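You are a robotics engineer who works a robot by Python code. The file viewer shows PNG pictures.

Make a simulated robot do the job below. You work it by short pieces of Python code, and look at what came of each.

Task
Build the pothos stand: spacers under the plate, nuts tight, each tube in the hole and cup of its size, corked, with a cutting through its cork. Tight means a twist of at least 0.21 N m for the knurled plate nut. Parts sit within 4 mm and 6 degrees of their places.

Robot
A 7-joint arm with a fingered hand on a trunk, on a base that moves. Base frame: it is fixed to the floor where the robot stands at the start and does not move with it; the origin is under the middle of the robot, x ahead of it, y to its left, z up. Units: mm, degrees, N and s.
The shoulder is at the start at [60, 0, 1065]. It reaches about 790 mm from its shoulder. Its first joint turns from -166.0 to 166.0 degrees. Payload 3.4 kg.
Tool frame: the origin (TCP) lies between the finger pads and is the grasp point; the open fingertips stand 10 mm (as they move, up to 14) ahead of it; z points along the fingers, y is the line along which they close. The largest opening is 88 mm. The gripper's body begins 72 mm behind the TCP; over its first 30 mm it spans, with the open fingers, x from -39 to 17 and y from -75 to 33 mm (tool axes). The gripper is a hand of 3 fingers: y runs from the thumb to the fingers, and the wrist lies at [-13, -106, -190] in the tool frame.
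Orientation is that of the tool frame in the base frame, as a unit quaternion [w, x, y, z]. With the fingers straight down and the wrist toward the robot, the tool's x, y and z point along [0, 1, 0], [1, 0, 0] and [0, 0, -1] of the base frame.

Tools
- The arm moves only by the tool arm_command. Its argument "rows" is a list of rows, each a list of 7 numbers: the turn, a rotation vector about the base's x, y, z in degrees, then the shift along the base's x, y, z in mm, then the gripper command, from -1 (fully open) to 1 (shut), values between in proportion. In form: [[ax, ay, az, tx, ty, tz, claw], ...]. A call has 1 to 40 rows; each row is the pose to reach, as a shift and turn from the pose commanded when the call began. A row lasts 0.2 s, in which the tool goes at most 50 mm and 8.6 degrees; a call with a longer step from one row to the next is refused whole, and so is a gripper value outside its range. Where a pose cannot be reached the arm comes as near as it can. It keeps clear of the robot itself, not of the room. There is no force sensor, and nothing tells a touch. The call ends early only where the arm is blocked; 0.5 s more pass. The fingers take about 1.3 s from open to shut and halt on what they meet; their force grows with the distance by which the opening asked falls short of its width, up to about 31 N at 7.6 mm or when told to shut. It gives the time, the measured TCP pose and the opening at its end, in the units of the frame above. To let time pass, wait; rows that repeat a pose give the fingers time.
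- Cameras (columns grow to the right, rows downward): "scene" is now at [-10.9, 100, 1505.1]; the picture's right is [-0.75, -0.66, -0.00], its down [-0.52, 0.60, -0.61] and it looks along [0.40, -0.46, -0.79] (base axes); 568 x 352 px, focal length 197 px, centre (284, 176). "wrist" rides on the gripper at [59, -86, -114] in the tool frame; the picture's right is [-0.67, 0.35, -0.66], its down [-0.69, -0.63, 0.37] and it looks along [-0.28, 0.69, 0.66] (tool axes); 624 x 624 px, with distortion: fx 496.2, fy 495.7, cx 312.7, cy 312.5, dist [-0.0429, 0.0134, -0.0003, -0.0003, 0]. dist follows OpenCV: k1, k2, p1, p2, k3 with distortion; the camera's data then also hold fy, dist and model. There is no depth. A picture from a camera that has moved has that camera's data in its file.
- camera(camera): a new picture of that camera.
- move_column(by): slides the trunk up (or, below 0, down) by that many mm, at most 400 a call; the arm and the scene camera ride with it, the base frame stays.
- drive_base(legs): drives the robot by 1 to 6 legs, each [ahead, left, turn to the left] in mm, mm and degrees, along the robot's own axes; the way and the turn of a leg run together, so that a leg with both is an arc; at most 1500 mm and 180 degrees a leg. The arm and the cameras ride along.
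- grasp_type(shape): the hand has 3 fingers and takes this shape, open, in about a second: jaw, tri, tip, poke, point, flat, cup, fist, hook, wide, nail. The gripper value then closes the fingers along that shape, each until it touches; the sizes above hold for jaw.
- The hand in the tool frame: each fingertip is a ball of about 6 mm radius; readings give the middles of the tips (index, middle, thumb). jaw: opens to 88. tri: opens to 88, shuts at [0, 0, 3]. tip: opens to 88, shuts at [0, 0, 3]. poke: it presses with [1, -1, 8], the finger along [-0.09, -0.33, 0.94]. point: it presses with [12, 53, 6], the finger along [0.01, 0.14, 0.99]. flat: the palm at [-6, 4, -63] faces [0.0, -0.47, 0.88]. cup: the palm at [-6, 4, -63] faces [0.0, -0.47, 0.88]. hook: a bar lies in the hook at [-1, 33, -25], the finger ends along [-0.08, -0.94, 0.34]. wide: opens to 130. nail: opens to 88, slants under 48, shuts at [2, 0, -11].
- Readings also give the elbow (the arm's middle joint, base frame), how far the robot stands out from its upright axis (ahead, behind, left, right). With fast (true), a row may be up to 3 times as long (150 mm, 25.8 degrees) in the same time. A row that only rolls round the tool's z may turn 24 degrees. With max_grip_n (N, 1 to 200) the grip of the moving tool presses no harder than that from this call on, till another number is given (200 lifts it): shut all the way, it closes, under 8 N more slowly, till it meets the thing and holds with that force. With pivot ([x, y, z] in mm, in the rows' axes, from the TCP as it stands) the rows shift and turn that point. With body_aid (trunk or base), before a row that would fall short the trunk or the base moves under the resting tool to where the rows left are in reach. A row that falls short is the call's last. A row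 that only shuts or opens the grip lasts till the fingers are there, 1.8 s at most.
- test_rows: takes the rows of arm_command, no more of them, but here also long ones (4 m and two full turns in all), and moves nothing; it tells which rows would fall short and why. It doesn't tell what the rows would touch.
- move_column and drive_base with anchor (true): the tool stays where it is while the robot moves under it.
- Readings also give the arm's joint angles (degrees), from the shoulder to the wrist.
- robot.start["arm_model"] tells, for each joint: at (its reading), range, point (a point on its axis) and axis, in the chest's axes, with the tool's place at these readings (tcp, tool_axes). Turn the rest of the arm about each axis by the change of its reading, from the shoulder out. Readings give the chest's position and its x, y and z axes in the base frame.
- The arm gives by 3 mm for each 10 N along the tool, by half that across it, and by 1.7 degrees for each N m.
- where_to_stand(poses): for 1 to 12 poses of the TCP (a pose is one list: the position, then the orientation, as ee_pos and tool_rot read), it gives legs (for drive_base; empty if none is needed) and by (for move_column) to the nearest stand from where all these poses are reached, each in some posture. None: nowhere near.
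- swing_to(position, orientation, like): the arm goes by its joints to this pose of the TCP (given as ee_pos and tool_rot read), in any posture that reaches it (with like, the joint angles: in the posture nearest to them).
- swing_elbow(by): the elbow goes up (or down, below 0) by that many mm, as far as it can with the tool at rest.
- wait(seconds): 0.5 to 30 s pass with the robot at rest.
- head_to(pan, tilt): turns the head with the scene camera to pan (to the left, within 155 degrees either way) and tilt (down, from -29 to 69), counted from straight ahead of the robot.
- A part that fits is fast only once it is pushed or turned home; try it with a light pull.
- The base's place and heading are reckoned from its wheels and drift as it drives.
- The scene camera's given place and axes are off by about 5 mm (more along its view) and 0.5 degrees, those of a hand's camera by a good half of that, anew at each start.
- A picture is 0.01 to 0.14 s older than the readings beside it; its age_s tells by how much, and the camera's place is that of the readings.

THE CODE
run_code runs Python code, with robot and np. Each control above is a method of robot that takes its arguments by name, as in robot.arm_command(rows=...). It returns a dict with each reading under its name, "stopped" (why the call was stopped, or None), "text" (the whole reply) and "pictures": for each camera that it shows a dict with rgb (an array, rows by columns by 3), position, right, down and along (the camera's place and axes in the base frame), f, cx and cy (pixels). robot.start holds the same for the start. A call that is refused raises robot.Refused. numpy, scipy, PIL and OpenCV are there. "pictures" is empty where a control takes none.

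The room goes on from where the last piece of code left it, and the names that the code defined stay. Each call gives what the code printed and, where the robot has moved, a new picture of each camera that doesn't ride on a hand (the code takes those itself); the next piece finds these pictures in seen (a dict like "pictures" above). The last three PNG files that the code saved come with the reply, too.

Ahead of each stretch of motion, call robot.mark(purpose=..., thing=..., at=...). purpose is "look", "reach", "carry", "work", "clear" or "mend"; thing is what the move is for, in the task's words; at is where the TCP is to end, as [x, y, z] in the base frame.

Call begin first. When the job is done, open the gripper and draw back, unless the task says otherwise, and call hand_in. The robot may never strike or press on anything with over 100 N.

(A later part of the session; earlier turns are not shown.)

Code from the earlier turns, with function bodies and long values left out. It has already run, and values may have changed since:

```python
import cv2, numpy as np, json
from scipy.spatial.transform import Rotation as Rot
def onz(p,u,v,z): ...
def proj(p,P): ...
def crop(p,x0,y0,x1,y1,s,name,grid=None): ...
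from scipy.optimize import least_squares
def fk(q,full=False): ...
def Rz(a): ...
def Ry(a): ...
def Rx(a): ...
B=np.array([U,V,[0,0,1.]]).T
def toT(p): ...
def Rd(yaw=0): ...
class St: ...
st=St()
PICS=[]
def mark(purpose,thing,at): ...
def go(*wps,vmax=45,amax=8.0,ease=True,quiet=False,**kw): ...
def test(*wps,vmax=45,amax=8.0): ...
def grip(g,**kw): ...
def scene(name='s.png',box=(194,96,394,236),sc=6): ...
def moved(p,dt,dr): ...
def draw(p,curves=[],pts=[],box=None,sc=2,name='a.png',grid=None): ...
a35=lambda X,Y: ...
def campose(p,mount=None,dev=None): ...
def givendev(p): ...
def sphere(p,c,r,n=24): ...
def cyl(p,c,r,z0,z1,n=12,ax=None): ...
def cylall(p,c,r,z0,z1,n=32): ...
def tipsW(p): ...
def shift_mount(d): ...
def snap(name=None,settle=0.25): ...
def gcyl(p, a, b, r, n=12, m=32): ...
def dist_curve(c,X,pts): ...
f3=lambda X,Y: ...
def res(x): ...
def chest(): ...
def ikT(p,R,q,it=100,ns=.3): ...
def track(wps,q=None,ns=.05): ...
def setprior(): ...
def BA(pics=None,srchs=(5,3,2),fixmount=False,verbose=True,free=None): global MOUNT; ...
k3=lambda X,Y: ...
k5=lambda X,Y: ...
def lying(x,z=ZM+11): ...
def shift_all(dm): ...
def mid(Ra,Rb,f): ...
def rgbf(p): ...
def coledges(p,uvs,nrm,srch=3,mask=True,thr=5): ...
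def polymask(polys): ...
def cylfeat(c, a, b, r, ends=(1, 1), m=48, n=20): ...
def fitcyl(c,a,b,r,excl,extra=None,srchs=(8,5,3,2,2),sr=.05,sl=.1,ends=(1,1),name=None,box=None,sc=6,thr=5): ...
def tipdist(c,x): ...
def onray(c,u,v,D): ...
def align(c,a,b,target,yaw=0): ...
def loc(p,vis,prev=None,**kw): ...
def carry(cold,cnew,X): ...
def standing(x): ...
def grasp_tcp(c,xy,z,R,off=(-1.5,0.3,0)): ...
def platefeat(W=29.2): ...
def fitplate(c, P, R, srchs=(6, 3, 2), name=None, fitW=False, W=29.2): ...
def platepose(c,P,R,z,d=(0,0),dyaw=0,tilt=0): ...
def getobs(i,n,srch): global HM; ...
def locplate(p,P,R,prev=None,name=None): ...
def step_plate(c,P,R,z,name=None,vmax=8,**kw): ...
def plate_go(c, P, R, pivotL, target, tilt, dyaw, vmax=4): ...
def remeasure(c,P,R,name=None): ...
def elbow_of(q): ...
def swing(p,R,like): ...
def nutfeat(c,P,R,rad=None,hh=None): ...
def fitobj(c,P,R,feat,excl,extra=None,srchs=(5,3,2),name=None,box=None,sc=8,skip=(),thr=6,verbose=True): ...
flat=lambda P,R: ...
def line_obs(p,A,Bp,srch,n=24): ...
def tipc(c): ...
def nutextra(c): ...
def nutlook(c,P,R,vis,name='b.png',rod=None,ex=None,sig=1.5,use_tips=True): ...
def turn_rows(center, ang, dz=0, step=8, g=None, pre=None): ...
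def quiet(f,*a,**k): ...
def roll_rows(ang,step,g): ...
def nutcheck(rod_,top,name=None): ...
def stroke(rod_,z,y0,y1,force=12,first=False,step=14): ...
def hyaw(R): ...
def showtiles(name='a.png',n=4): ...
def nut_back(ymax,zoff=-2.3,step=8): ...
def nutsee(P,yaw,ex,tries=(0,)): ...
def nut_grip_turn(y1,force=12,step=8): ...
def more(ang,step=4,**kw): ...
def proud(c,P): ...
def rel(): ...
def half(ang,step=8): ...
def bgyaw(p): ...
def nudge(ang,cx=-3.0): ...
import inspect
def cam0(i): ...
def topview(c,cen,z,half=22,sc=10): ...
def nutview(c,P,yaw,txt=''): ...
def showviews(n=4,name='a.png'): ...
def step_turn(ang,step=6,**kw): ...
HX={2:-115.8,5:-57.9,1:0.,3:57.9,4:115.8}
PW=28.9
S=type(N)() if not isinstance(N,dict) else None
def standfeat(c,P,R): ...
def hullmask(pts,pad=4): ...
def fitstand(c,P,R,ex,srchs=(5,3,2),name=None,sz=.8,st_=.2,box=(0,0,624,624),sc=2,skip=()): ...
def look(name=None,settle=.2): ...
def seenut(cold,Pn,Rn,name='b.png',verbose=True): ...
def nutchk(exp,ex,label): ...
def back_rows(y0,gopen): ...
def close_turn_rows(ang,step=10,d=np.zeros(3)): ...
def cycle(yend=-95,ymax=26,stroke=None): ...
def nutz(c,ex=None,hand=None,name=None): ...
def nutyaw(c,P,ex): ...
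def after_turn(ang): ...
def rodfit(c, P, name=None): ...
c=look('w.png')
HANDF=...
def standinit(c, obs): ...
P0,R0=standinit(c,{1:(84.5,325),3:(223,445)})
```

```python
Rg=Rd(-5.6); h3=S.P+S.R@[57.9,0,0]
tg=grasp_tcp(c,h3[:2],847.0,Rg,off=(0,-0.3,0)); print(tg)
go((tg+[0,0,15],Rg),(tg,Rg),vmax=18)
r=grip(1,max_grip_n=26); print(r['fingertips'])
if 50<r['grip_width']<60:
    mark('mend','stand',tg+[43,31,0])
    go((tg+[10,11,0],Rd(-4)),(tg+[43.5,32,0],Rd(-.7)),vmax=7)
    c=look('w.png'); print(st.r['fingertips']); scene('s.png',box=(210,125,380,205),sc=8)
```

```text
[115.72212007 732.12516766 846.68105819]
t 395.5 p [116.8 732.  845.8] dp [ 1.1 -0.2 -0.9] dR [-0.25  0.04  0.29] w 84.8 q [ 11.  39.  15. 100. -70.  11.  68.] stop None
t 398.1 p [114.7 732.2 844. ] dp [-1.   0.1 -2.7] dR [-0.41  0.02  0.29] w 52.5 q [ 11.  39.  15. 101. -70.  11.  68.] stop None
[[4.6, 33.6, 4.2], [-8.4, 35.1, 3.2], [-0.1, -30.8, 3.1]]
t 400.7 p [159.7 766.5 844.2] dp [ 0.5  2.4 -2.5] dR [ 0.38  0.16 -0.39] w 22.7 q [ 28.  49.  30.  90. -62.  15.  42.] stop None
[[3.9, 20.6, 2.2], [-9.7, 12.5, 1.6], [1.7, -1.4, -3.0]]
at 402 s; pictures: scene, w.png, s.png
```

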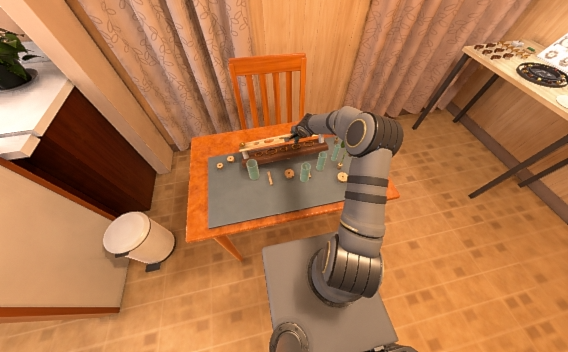

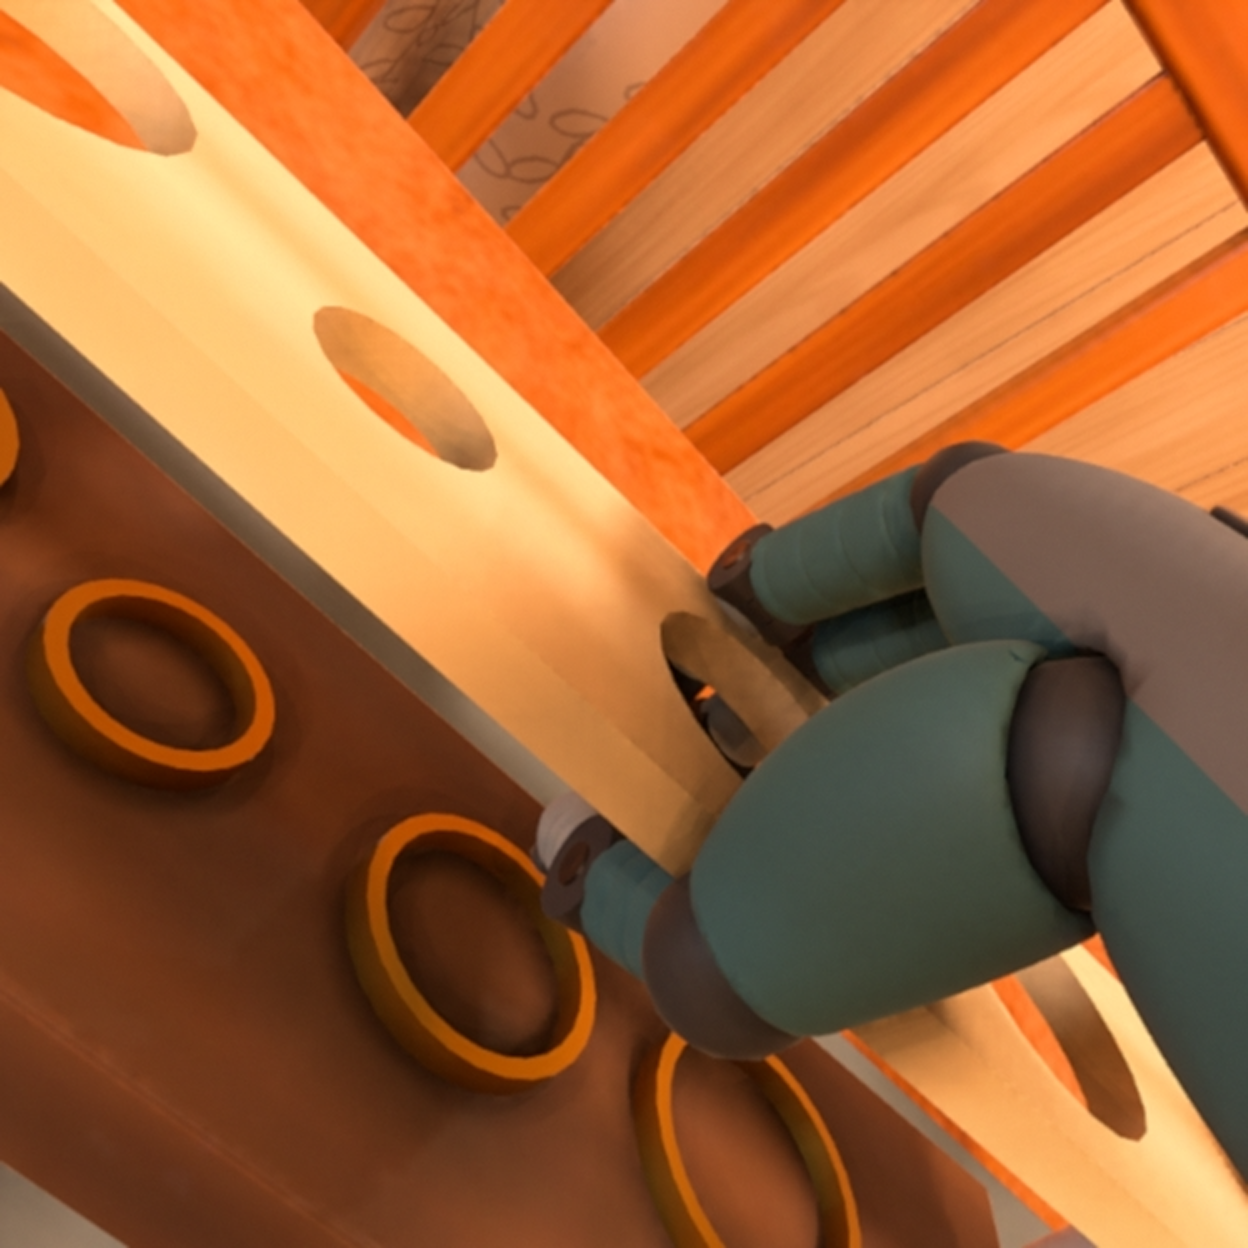

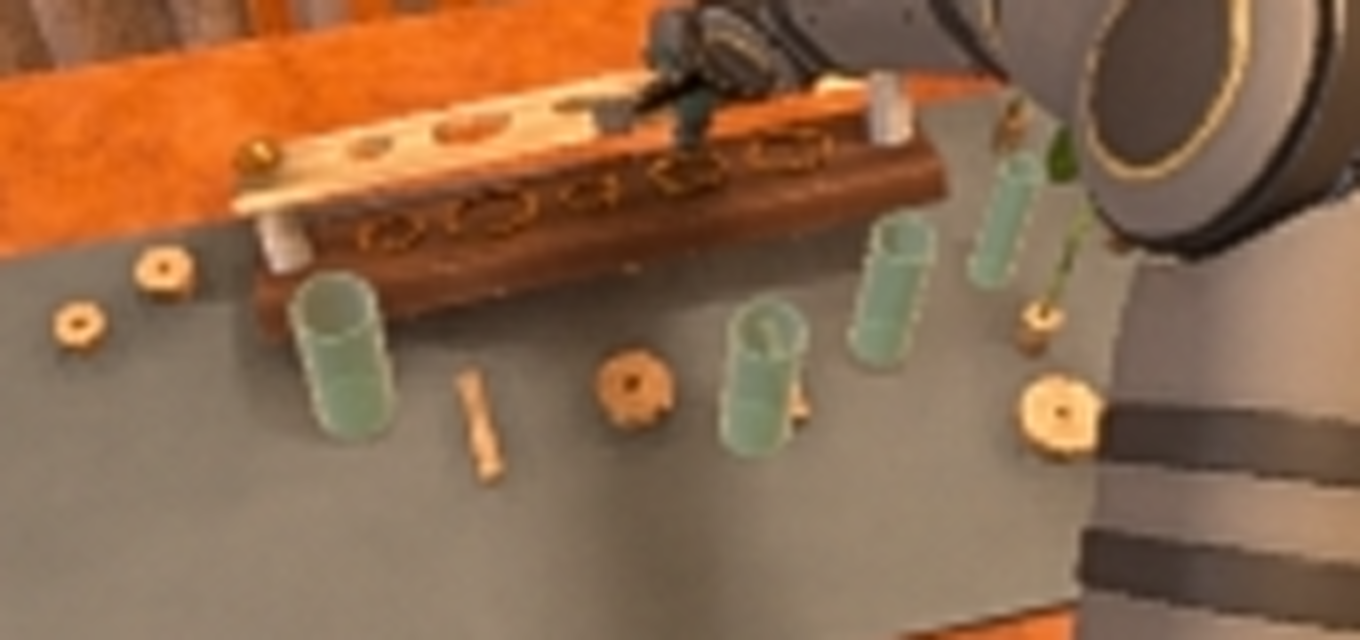

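```python
CR_={1:14.4,2:17.,3:19.4,4:21.9,5:24.5}
def standfeat2(c,P,R):
    X,T,id_=standfeat(c,P,R); X=list(X);T=list(T);id_=list(id_); n0=len(X)
    for k,x in HX.items():
        for dr,idd in ((-1.45,20+k),(1.45,30+k)):
            a=np.linspace(0,2*np.pi,32,endpoint=False); r_=CR_[k]+dr; X+=list(np.c_[x+r_*np.cos(a),r_*np.sin(a),-52.9+0*a]); T+=list(np.c_[-np.sin(a),np.cos(a),0*a]); id_+=[idd]*32
    X,T,id_=np.array(X),np.array(T,float),np.array(id_)
    Xw=P+X@R.T; q=proj(c,Xw); d=(Xw-c['position']); ang=(d@c['along'])/np.linalg.norm(d,axis=1)
    vis=(q.min(1)>0)&(q.max(1)<623)&(ang>.7)
    o=(c['position']-P)@R
    for z in (0,-8):
        t=(z-o[2])/(X[:,2]-o[2]); Y=o+t[:,None]*(X-o); vis&=~((id_>=20)&(np.abs(Y[:,1])<30.5)&(np.abs(Y[:,0])<193)&(t<1)&(t>0))
    return X[vis],T[vis],id_[vis]
Xs=np.array([[0,0,0],[0,0,-52.9],[57.9,0,-52.9],[115.8,0,0],[115.8,0,-52.9],[57.9,0,0]]); Us=np.array([[202.5,194],[79,338],[240,473],[535,520],[378,590],[374,356]])
so=least_squares(lambda x:(proj(c,x[:3]+Xs@Rot.from_rotvec(x[3:]).as_matrix().T)-Us).ravel(),np.r_[100,770,860,-.5,0,0]); x=so.x; print(x,so.fun.round(1))
HANDT=[(355,280),(385,258),(460,225),(480,215),(624,250),(624,624),(552,465),(400,522),(370,532),(320,500),(265,455),(265,405),(300,395),(342,440),(350,400),(415,350),(355,305)]
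TP,TR=fitobj(c,x[:3],Rot.from_rotvec(x[3:]).as_matrix(),standfeat2,[HANDT],srchs=(8,5,3,2),name='a.png',box=(0,0,624,624),sc=2)
print('rotvec',np.degrees(Rot.from_matrix(TR).as_rotvec()))
for sx in (-1,1):
    for sy in (-1,1): print(sx,sy,(TP+TR@[sx*194,sy*46,-85]).round(1))
print('hand',c['t'],givendev(PICS[-1]).round(2))
print('tips in the stand frame',((tipsW(c)-TP)@TR).round(1))
for sy in (-1,1):
    for z in (0,-8): print('plate edge in tool',sy,z,(c['Rt'].T@(TP+TR@[((c['t']-TP)@TR)[0],sy*PW,z]-c['t'])).round(1))
```

```text
[ 9.65587039e+01  7.72741684e+02  8.74934599e+02 -3.61075496e-01
 -1.09059364e-01 -1.23569380e-01] [-4.3 -2.8  3.1 -4.4  0.4  0.2 -4.6 -6.3  3.3  4.9  3.   8.7]
P [ 97.78 773.77 874.91] yaw -2.8 tilt [-4. 22.] sd [0. 0. 0. 0. 0. 0.] [(1, 40, 0.19), (33, 27, 0.31), (3, 21, 0.16), (4, 23, 0.24), (5, 16, 0.29), (6, 21, 0.16), (7, 14, 0.26), (8, 18, 0.09), (35, 4, 0.17), (34, 16, 0.17), (21, 32, 0.27), (23, 28, 0.14), (24, 16, 0.18), (31, 32, 0.46)]
rotvec [-22.45977248  -4.91579457  -3.84916074]
-1 -1 [-92.9 708.2 795.4]
-1 1 [-85.3 793.  760.5]
1 -1 [292.9 689.2 832.8]
1 1 [300.4 774.1 798. ]
hand [159.87861859 766.01039857 844.58473592] [ 1.15  2.35 -2.76  0.27  0.08 -0.46]
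tips in the stand frame [[ 54.4  29.  -29.1]
 [ 68.3  22.2 -32.7]
 [ 57.8   6.9 -32.9]]
plate edge in tool -1 0 [  5.3 -21.7 -47. ]
plate edge in tool -1 -8 [  4.7 -24.8 -39.7]
plate edge in tool 1 0 [  1.4  31.6 -25. ]
plate edge in tool 1 -8 [  0.8  28.5 -17.7]
at 402 s; pictures: a.png
```

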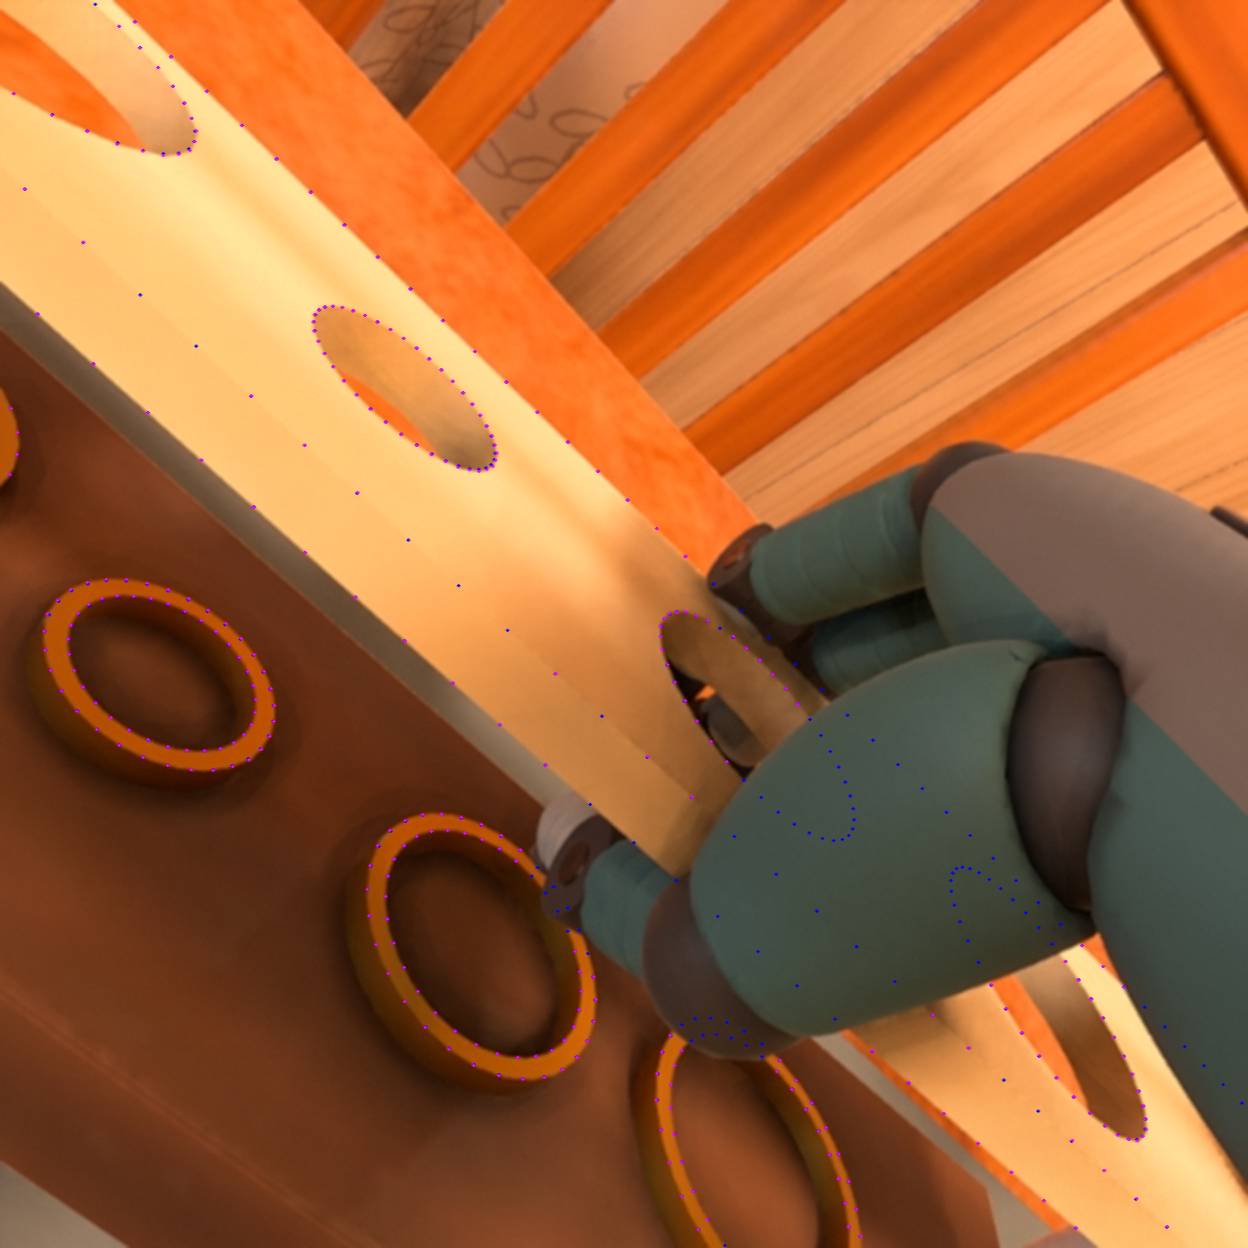

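```python
def handfor(c,P,R,Pn,Rn):
    Rf=Rn@R.T; tn=Pn+Rf@(c['t']-P); return st.p+(tn-c['t']),Rf@st.R
Rt_=Rz(-0.7); Pt_=np.array([103,766,848.3+1.0])
BOX=np.array([[sx*193,sy*45,z] for sx in(-1,1) for sy in(-1,1) for z in(-85,-58)])
z0=(TP+BOX@TR.T)[:,2].min(); print('lowest now',z0)
W=[]
for f in (.2,.4,.6,.8,1):
    Rn=mid(TR,Rt_,f); low=(BOX@Rn.T)[:,2].min()
    Pn=TP+(Pt_-TP)*f; Pn[2]=z0+(764.3-z0)*f+1.5*np.sin(np.pi*f)-low
    Pn[1]+=4*np.sin(np.pi*f)
    hp,hR=handfor(c,TP,TR,Pn,Rn); W.append((hp,hR))
    print(f,Pn.round(1),'front edge at t5',(Pn+Rn@[-150,-45,-85]).round(0),'at t3',(Pn+Rn@[150,-45,-85]).round(0),'back left',(Pn+Rn@[-193,45,-85]).round(0),'tcp',hp.round(0),'wrist',(hp+hR@[-13,-106,-190]).round(0),'cam',(hp+hR@[59,-86,-114]).round(0))
test(*W,vmax=6,amax=2.5); print(track(W)[[0,-1]].round(0), B.T@np.array(st.r['elbow']))
sp=toT(robot.camera(camera='scene')['pictures']['scene'])
for n,px,z in [('t5',(210+335/8,125+305/8),857),('t4',(210+768/8,125+325/8),857),('t3',(210+902/8,125+237/8),857),('cB',(210+163/8,125+268/8),783.5),('cA',(210+78/8,125+322/8),783.5),('cC',(210+632/8,125+383/8),783.5),('t1',(210+1022/8,125+170/8),857)]: print(n,onz(sp,px[0]-.44,px[1]-.44,z).round(0))
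```

```text
lowest now 761.0191229817281
0.2 [ 98.8 774.6 871.7] front edge at t5 [-49. 712. 793.] at t3 [250. 699. 816.] back left [-85. 800. 763.] tcp [160. 768. 842.] wrist [ 176.  647. 1023.] cam [103. 673. 950.]
0.4 [ 99.9 774.5 867.6] front edge at t5 [-48. 717. 787.] at t3 [251. 705. 804.] back left [-87. 806. 764.] tcp [160. 771. 837.] wrist [ 181.  637. 1007.] cam [106. 668. 938.]
0.6 [100.9 772.9 862.4] front edge at t5 [-48. 720. 780.] at t3 [252. 710. 791.] back left [-88. 810. 764.] tcp [161. 773. 830.] wrist [186. 626. 990.] cam [109. 661. 924.]
0.8 [102.  769.9 856.3] front edge at t5 [-48. 722. 772.] at t3 [252. 715. 778.] back left [-89. 812. 765.] tcp [161. 773. 824.] wrist [190. 615. 970.] cam [112. 654. 909.]
1 [103.  766.  849.3] front edge at t5 [-48. 723. 764.] at t3 [252. 719. 764.] back left [-89. 813. 764.] tcp [162. 773. 816.] wrist [195. 604. 949.] cam [116. 647. 893.]
every row is in reach
fingertips at the last pose, as now bent (base frame): [[672.0, -446.0, 823.0], [659.0, -459.0, 818.0], [649.0, -442.0, 817.0]]
Traceback (most recent call last):
  File "code20", line 41, in track
    q,e=ikT(st.p+y[3:6],Rot.from_rotvec(np.radians(y[:3])).as_matrix()@st.R,q,26,ns); out.append(np.r_[q,e])
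        ~~~^^^^^^^^^^^^^^^^^^^^^^^^^^^^^^^^^^^^^^^^^^^^^^^^^^^^^^^^^^^^^^^^^^^^^^^^^
  File "code20", line 36, in ikT
    def ikT(p,R,q,it=100,ns=.3): return ik(CR.T@(np.array(p,float)-CP),CR.T@R,q,it,ns)
                                        ~~^^^^^^^^^^^^^^^^^^^^^^^^^^^^^^^^^^^^^^^^^^^^
  File "code4", line 19, in ik
    t,Rc,P,A=fk(q,True)
             ~~^^^^^^^^
  File "code4", line 12, in fk
    Ri=rod(AX[i],np.radians(q[i]-q0[i])); t=t+R@(PT[i]-Ri@PT[i]); R=R@Ri
TypeError: 'numpy.ndarray' object is not callable
at 405 s; pictures: scene
```

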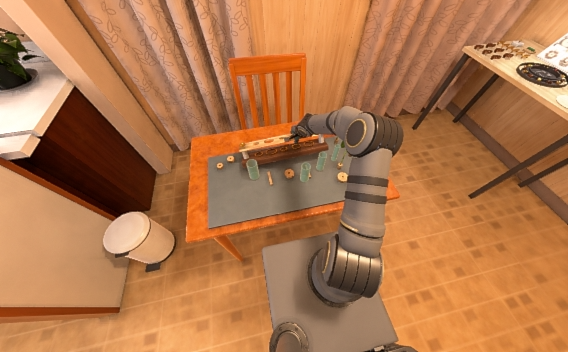

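```python
def _rod(a,t): return Rot.from_rotvec(np.array(a)*t).as_matrix()
exec(inspect.getsource(fk).replace('rod(','_rod('))
def restand(cold,P,R,ex=None,carried=True,name='a.png'):
    cn=look()
    if carried: P,R=carry(cold,cn,P)[0],cn['Rt']@cold['Rt'].T@R
    P,R=fitobj(cn,P,R,standfeat2,[ex or HANDT],srchs=(8,5,3,2),name=name,box=(0,0,624,624),sc=2)
    print('corners z',(P+BOX[::2]@R.T)[:,2].round(1),'cost',round(fitobj.cost,2),'dev',givendev(PICS[-1]).round(1),st.r['fingertips']); return cn,P,R
c2,P2,R2=restand(c,TP,TR)
print(np.degrees(Rot.from_matrix(R2@TR.T).as_rotvec()),P2-TP)
if np.linalg.norm(P2-TP)<4 and np.degrees(Rot.from_matrix(R2@TR.T).magnitude())<3:
    mark('mend','stand',W[-1][0])
    go(*W[:4],vmax=6,amax=2.5)
    c,TP,TR=restand(c2,P2,R2); scene('s.png',box=(210,115,380,205),sc=8)
```

```text
P [ 97.59 773.07 875.01] yaw -2.2 tilt [-4.4 21.8] sd [0. 0. 0. 0. 0. 0.] [(1, 40, 0.22), (33, 27, 0.33), (3, 22, 0.26), (4, 23, 0.25), (5, 15, 0.27), (6, 19, 0.07), (7, 13, 0.19), (8, 18, 0.2), (35, 2, 0.16), (34, 16, 0.19), (21, 32, 0.35), (23, 28, 0.13), (24, 16, 0.28), (31, 32, 0.53)]
corners z [794.5 760.6 832.7 798.9] cost 0.54 dev [ 1.1  2.3 -2.3  0.3  0.2 -0.4] [[3.9, 20.6, 2.2], [-9.7, 12.5, 1.6], [1.7, -1.4, -3.0]]
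[ 0.1614801  -0.16481118  0.58186468] [-0.19652971 -0.69680911  0.10123565]
t 411.4 p [162.3 774.6 821.8] dp [ 1.   1.3 -1.7] dR [0.5  0.08 0.07] w 25.6 q [ -8.  51. -20.  99. -36. -31.  43.] stop None
P [104.07 768.39 856.65] yaw 1.1 tilt [-0.8  5.2] sd [0.1 0.1 0.1 0.1 0.1 0.1] [(1, 11, 1.03), (33, 8, 1.04), (3, 2, 0.53), (4, 6, 0.75), (5, 7, 1.29), (6, 8, 1.17), (7, 4, 1.11), (8, 4, 1.3), (35, 1, 1.13), (34, 6, 1.15), (21, 10, 0.63), (23, 8, 1.0), (24, 9, 0.39), (31, 8, 1.22)]
corners z [773.6 765.4 778.6 770.4] cost 1.67 dev [ 0.7  2.7 -0.9  0.6  0.3  0.2] [[7.0, 18.2, 0.9], [-9.8, 17.7, 2.9], [1.0, -7.2, -2.8]]
at 411 s; pictures: scene, a.png, s.png
```

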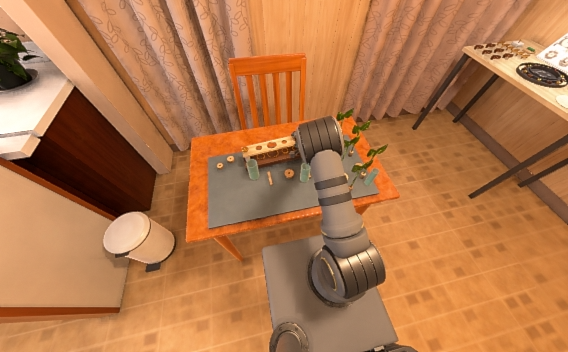

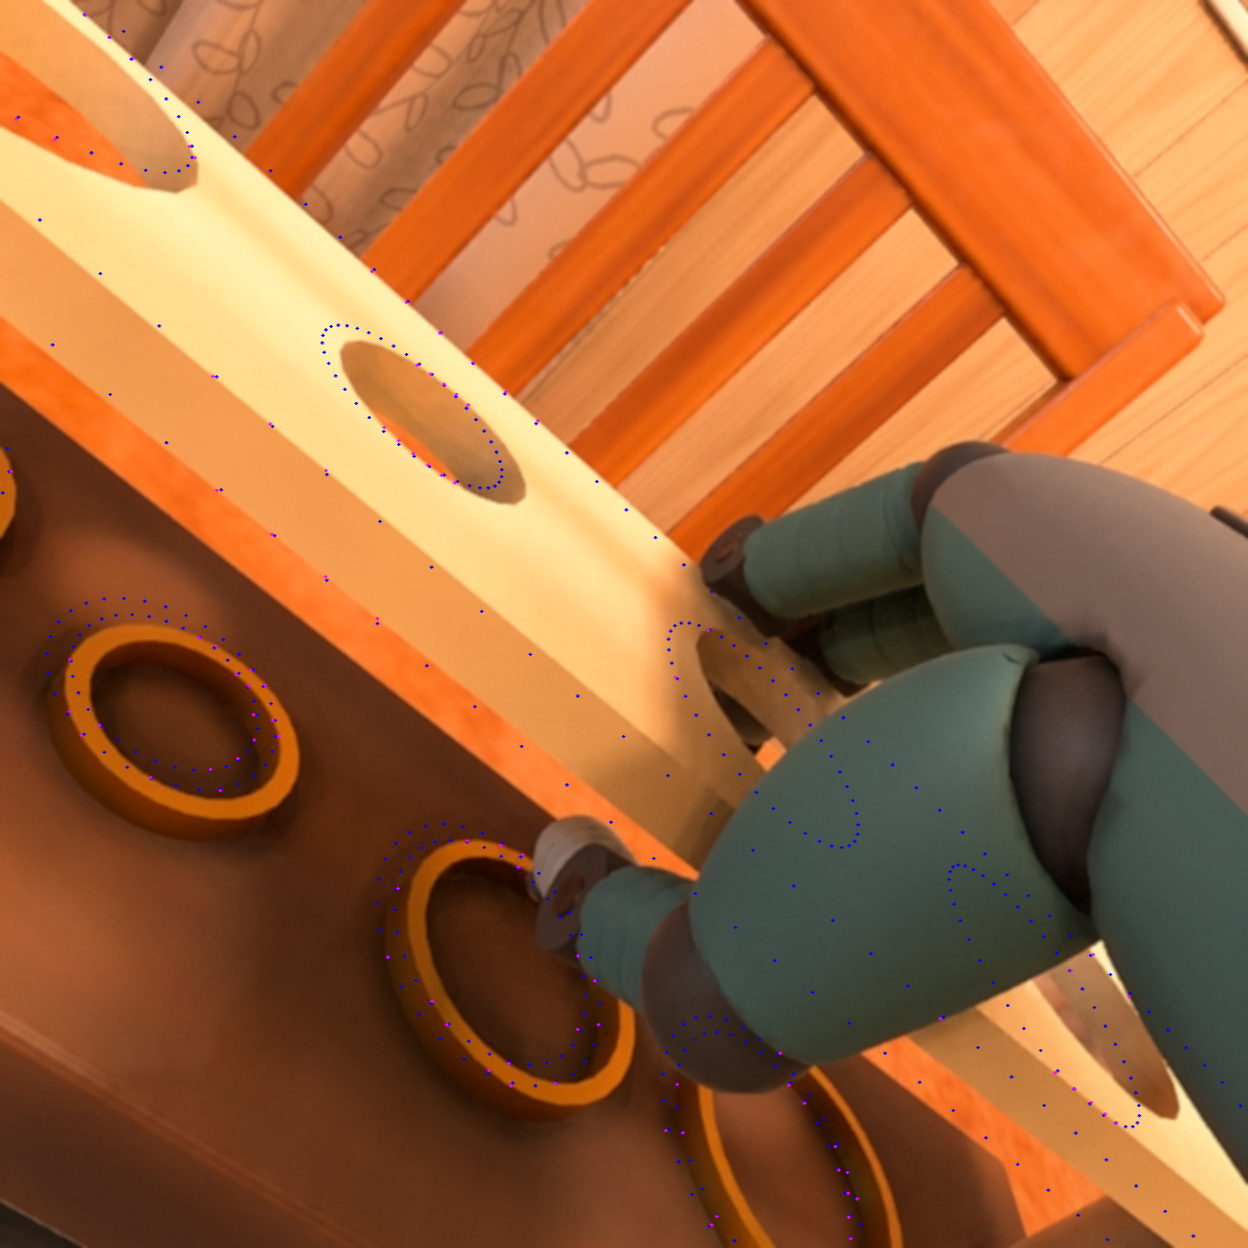

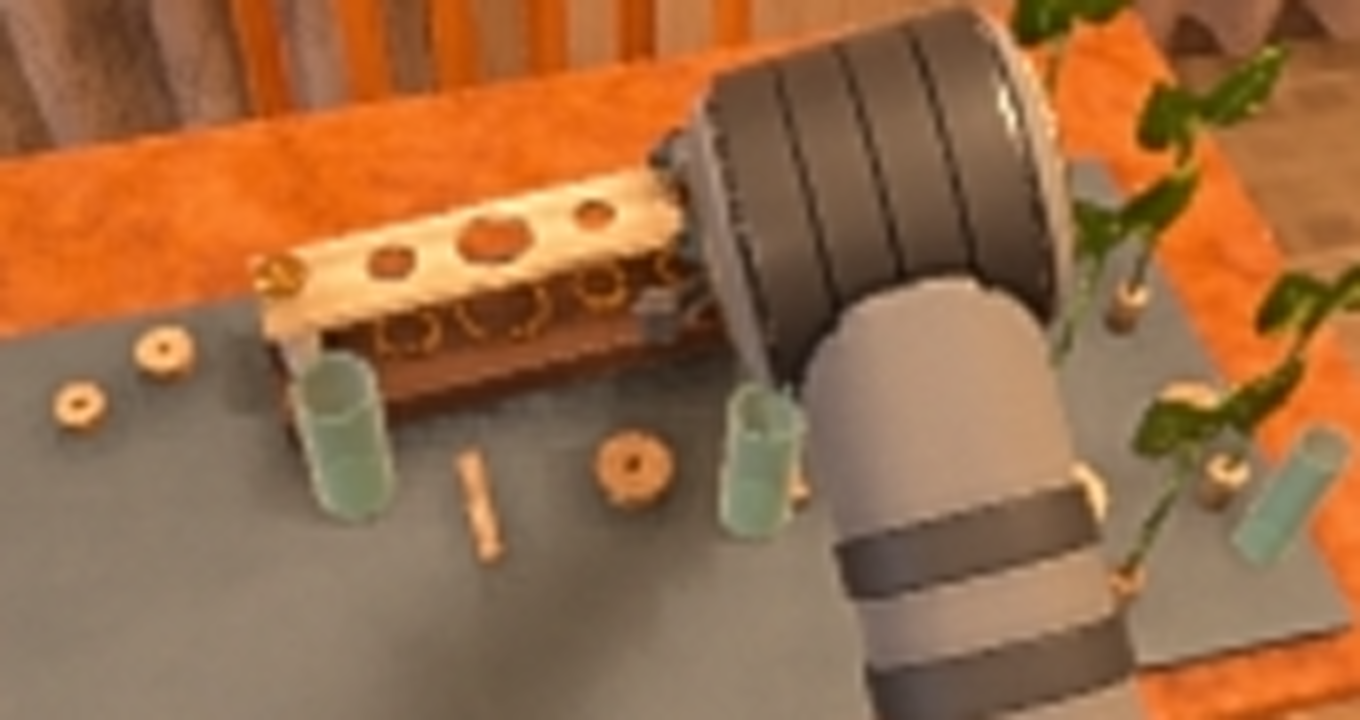

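```python
def pnp(c,Xs,Us,P,R):
    so=least_squares(lambda x:(proj(c,P+x[:3]+Xs@(Rot.from_rotvec(x[3:]).as_matrix()@R).T)-Us).ravel(),np.zeros(6)); x=so.x; print('pnp res',so.fun.round(1))
    return P+x[:3],Rot.from_rotvec(x[3:]).as_matrix()@R
Xs=np.array([[0,0,0],[0,0,-52.9],[57.9,0,-52.9],[115.8,0,0],[-57.9+22.5,0,0]]); Us=np.array([[216.5,211],[91,361],[260,485],[556,512],[94,94]])
P_,R_=pnp(c,Xs,Us,TP,TR)
HANDT=[(350,275),(375,255),(460,225),(480,215),(624,250),(624,624),(552,472),(400,535),(370,550),(320,515),(265,470),(262,410),(300,402),(342,435),(350,410),(415,350),(355,305)]
TP,TR=fitobj(c,P_,R_,standfeat2,[HANDT],srchs=(10,8,5,3,2),name='a.png',box=(0,0,624,624),sc=2); print(fitobj.cost,(TP+BOX[::2]@TR.T).round(1))
print('tips in the stand frame',((tipsW(c)-TP)@TR).round(1))
```

```text
pnp res [ 0.9 -2.5  3.8 -3.2  2.   5.9 -3.1 -0.1 -3.   0.6]
P [107.09 765.97 858.17] yaw 2.6 tilt [-2.3  5.9] sd [0. 0. 0. 0. 0. 0.] [(1, 40, 0.17), (33, 23, 0.34), (3, 17, 0.51), (4, 14, 0.37), (5, 17, 0.2), (6, 19, 0.14), (7, 21, 0.13), (8, 21, 0.23), (35, 3, 0.19), (34, 13, 0.16), (21, 32, 0.27), (23, 23, 0.2), (24, 14, 0.3), (31, 32, 0.31)]
0.5894086061972059 [[-80.3 703.7 771.6]
 [-84.1 793.2 762.1]
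 [305.  721.2 785.2]
 [301.3 810.6 775.8]]
tips in the stand frame [[ 47.5  27.2 -29.4]
 [ 64.   27.8 -33. ]
 [ 52.9   2.6 -37.1]]
at 411 s; pictures: a.png
```

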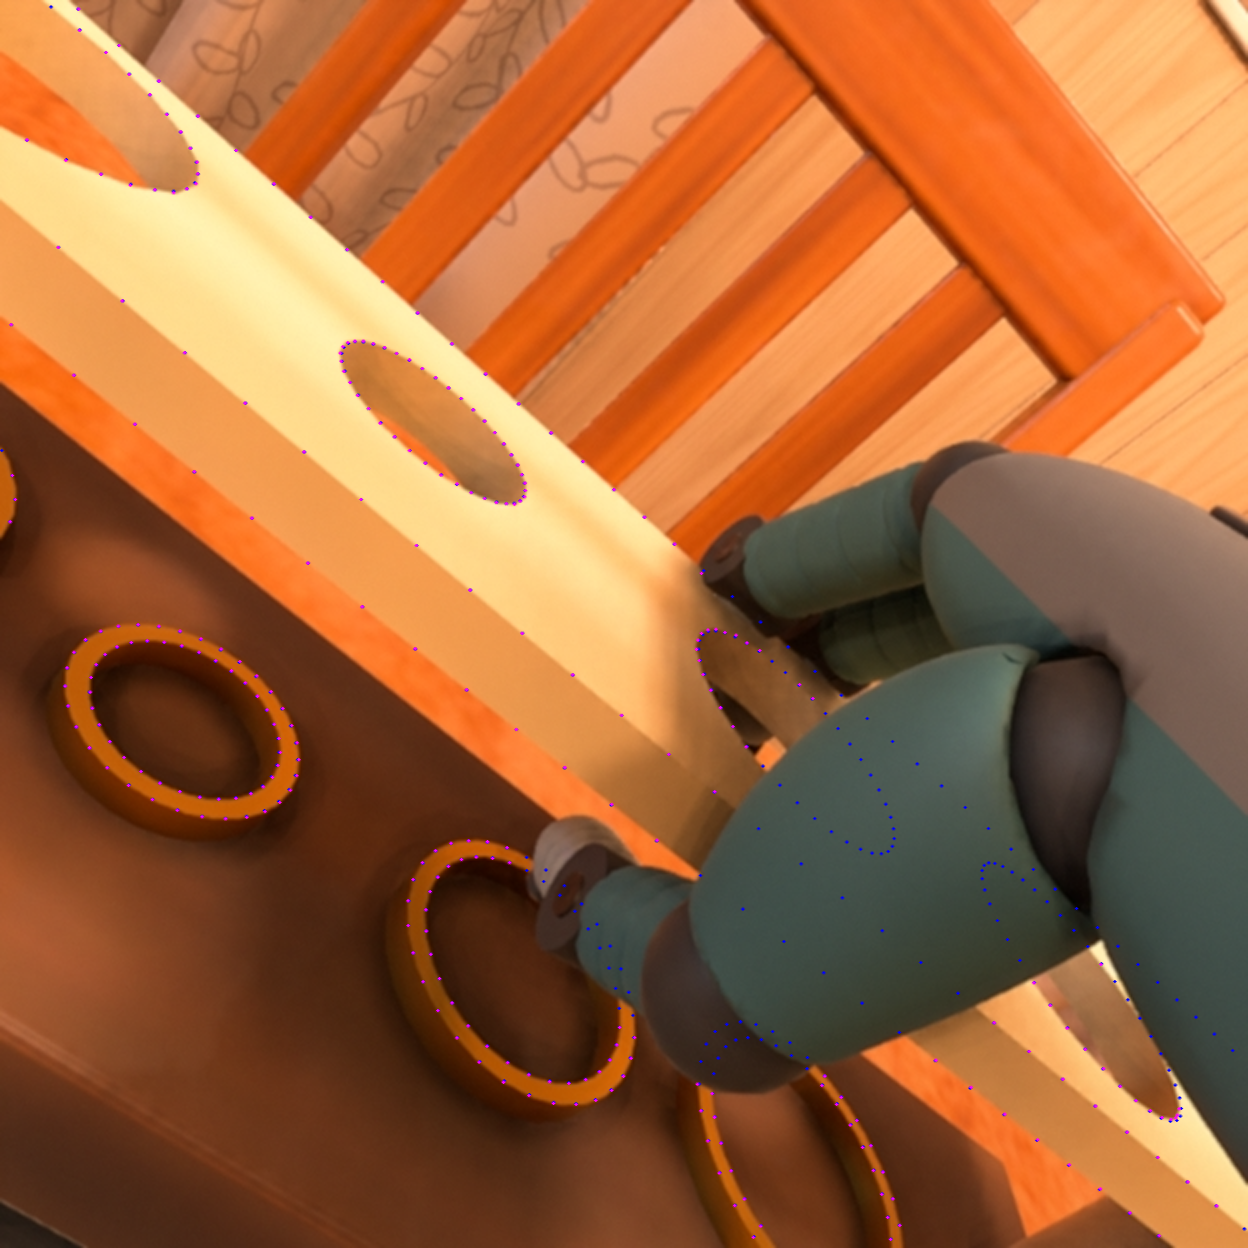

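```python
Rn=Rz(-2.5)@Rx(-1.5); print(np.degrees(Rn[:2,2])); Pn=np.array([104,768,848.3+5.5])
hp,hR=handfor(c,TP,TR,Pn,Rn); print(hp,hp+hR@[-13,-106,-190]); test((hp,hR),vmax=4,amax=2)
go((hp,hR),vmax=4,amax=1.8)
def restand(cold,P,R,ex=None,name='a.png'):
    cn=look(); Pc,Rc=carry(cold,cn,P)[0],cn['Rt']@cold['Rt'].T@R; best=None
    piv=cn['t']+cn['Rt']@[0,0,-30]
    for dy in (0,2,4,-2):
        for dp in (0,-1.5):
            Rf=Rz(dy)@Ry(dp); P_,R_=fitobj(cn,piv+Rf@(Pc-piv),Rf@Rc,standfeat2,[ex or HANDT],srchs=(12,8,5,3,2),verbose=False)
            if best is None or fitobj.cost<best[0]: best=(fitobj.cost,P_,R_)
            if best[0]<.62: break
        if best[0]<.62: break
    P,R=fitobj(cn,best[1],best[2],standfeat2,[ex or HANDT],srchs=(3,2),name=name,box=(0,0,624,624),sc=2)
    print('corners',(P+BOX[::2]@R.T).round(1).tolist(),'cost',round(fitobj.cost,2),'dev',givendev(PICS[-1]).round(1),st.r['fingertips']); return cn,P,R
c,TP,TR=restand(c,TP,TR); scene('s.png',box=(210,115,380,205),sc=8);
```

```text
[0.06542161 1.49840115]
[157.57889946 773.41350017 817.84649854] [176.99111959 601.67608504 950.64117446]
every row is in reach
fingertips at the last pose, as now bent (base frame): [[672.0, -444.0, 825.0], [665.0, -459.0, 821.0], [647.0, -438.0, 818.0]]
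t 413.1 p [157.5 773.9 814.4] dp [-0.1  0.5 -3.4] dR [0.01 0.08 0.51] w 23.7 q [-12.  53. -22. 102. -21. -37.  37.] stop None
P [107.36 764.19 851.29] yaw 0.2 tilt [-0.8  0.4] sd [0. 0. 0. 0. 0. 0.] [(1, 40, 0.17), (33, 21, 0.21), (3, 14, 0.91), (4, 9, 0.34), (5, 19, 0.19), (6, 18, 0.37), (7, 20, 0.09), (8, 19, 0.47), (35, 5, 0.14), (34, 13, 0.28), (21, 32, 0.25), (23, 22, 0.08), (24, 13, 0.41), (31, 32, 0.41)]
corners [[-84.2, 717.8, 763.9], [-84.6, 807.8, 763.2], [301.7, 719.3, 769.4], [301.4, 809.3, 768.7]] cost 0.67 dev [ 0.   1.1 -2.3  0.   0.1  0.6] [[6.9, 16.7, 2.0], [-8.5, 17.1, 3.1], [-0.3, -8.8, 0.0]]
at 413 s; pictures: scene, a.png, s.png
```

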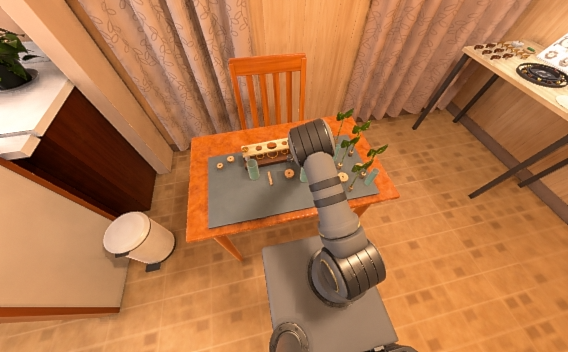

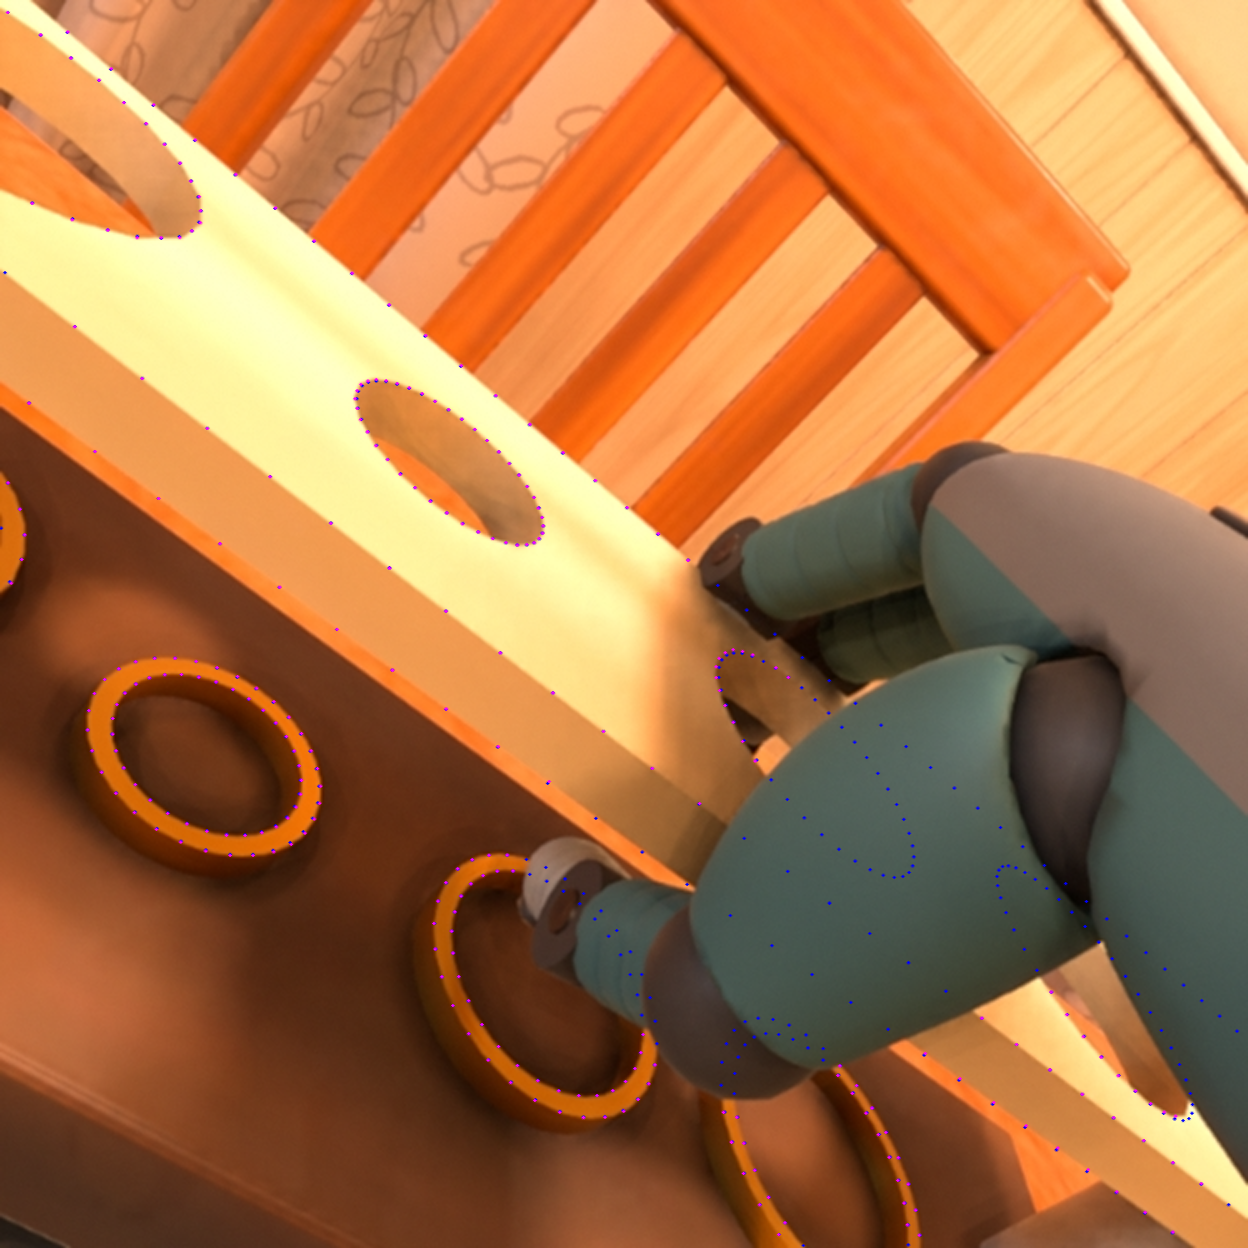

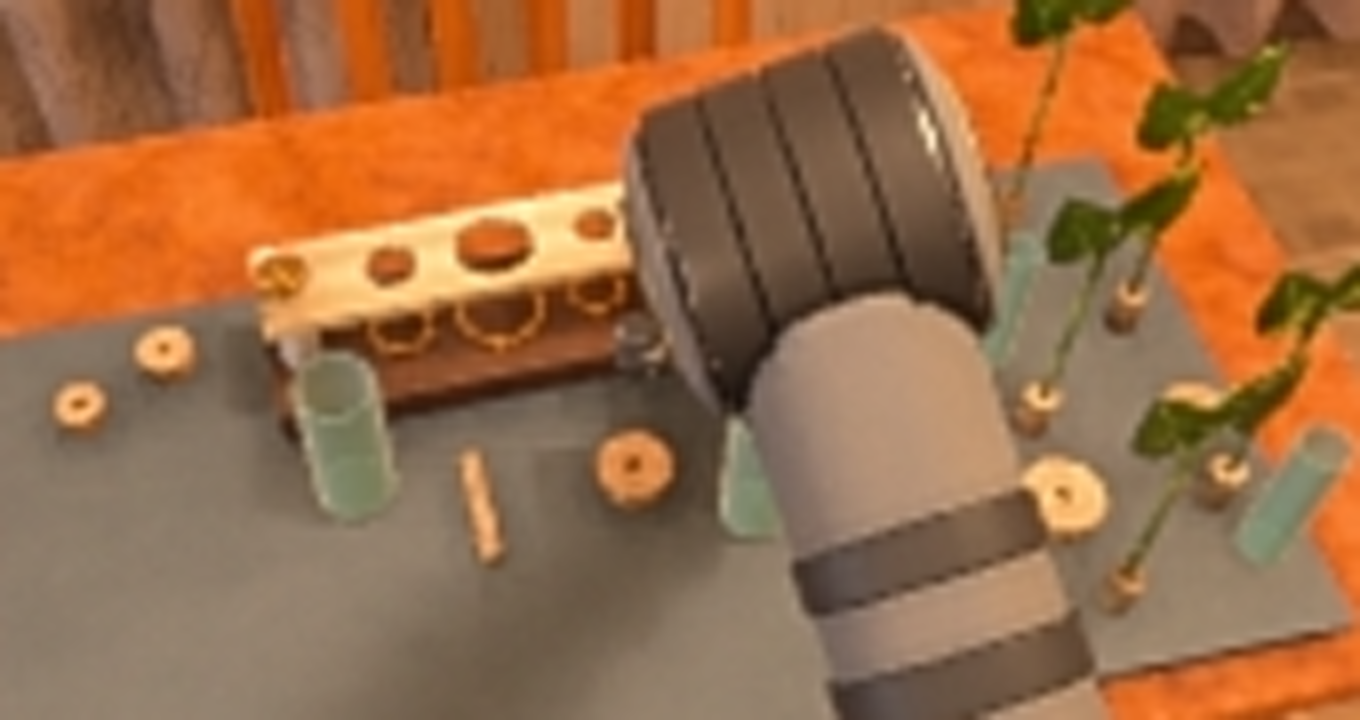

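```python
go((st.p-[0,0,5.0],Rz(.8)@st.R),vmax=2.5)
c,TP,TR=restand(c,TP,TR)
tcpS=(c['t']-TP)@TR; print('tcp in stand',tcpS.round(1),'tips',((tipsW(c)-TP)@TR).round(1), np.degrees(Rot.from_matrix(Rd(0)@st.R.T).as_rotvec()))
```

```text
t 414.8 p [158.4 774.  813.5] dp [0.9 0.6 0.7] dR [-0.13 -0.05  0.21] w 21.9 q [-11.  53. -22. 101. -22. -37.  37.] stop None
P [107.61 761.55 849.51] yaw 0.4 tilt [-0.1 -1.1] sd [0.  0.1 0.  0.  0.  0.1] [(1, 39, 0.76), (33, 23, 0.16), (3, 9, 1.22), (4, 10, 0.82), (5, 18, 0.26), (6, 18, 0.45), (7, 21, 0.15), (8, 19, 0.33), (35, 3, 0.18), (34, 12, 0.31), (21, 32, 0.35), (23, 23, 0.1), (24, 14, 0.49), (31, 32, 0.4)]
corners [[-85.0, 716.8, 763.5], [-85.6, 806.7, 765.2], [301.0, 719.5, 763.9], [300.4, 809.5, 765.6]] cost 0.78 dev [ 1.1  0.2  0.5 -0.2 -0.1  0.3] [[7.3, 15.8, 1.8], [-8.8, 11.6, 1.7], [1.6, -5.2, -2.8]]
tcp in stand [ 50.8  11.1 -36.5] tips [[ 44.4  26.7 -31.7]
 [ 60.2  22.3 -34.7]
 [ 49.1   5.3 -35.6]] [-22.6396506   -5.24876685   2.51928126]
at 415 s; pictures: scene, a.png
```

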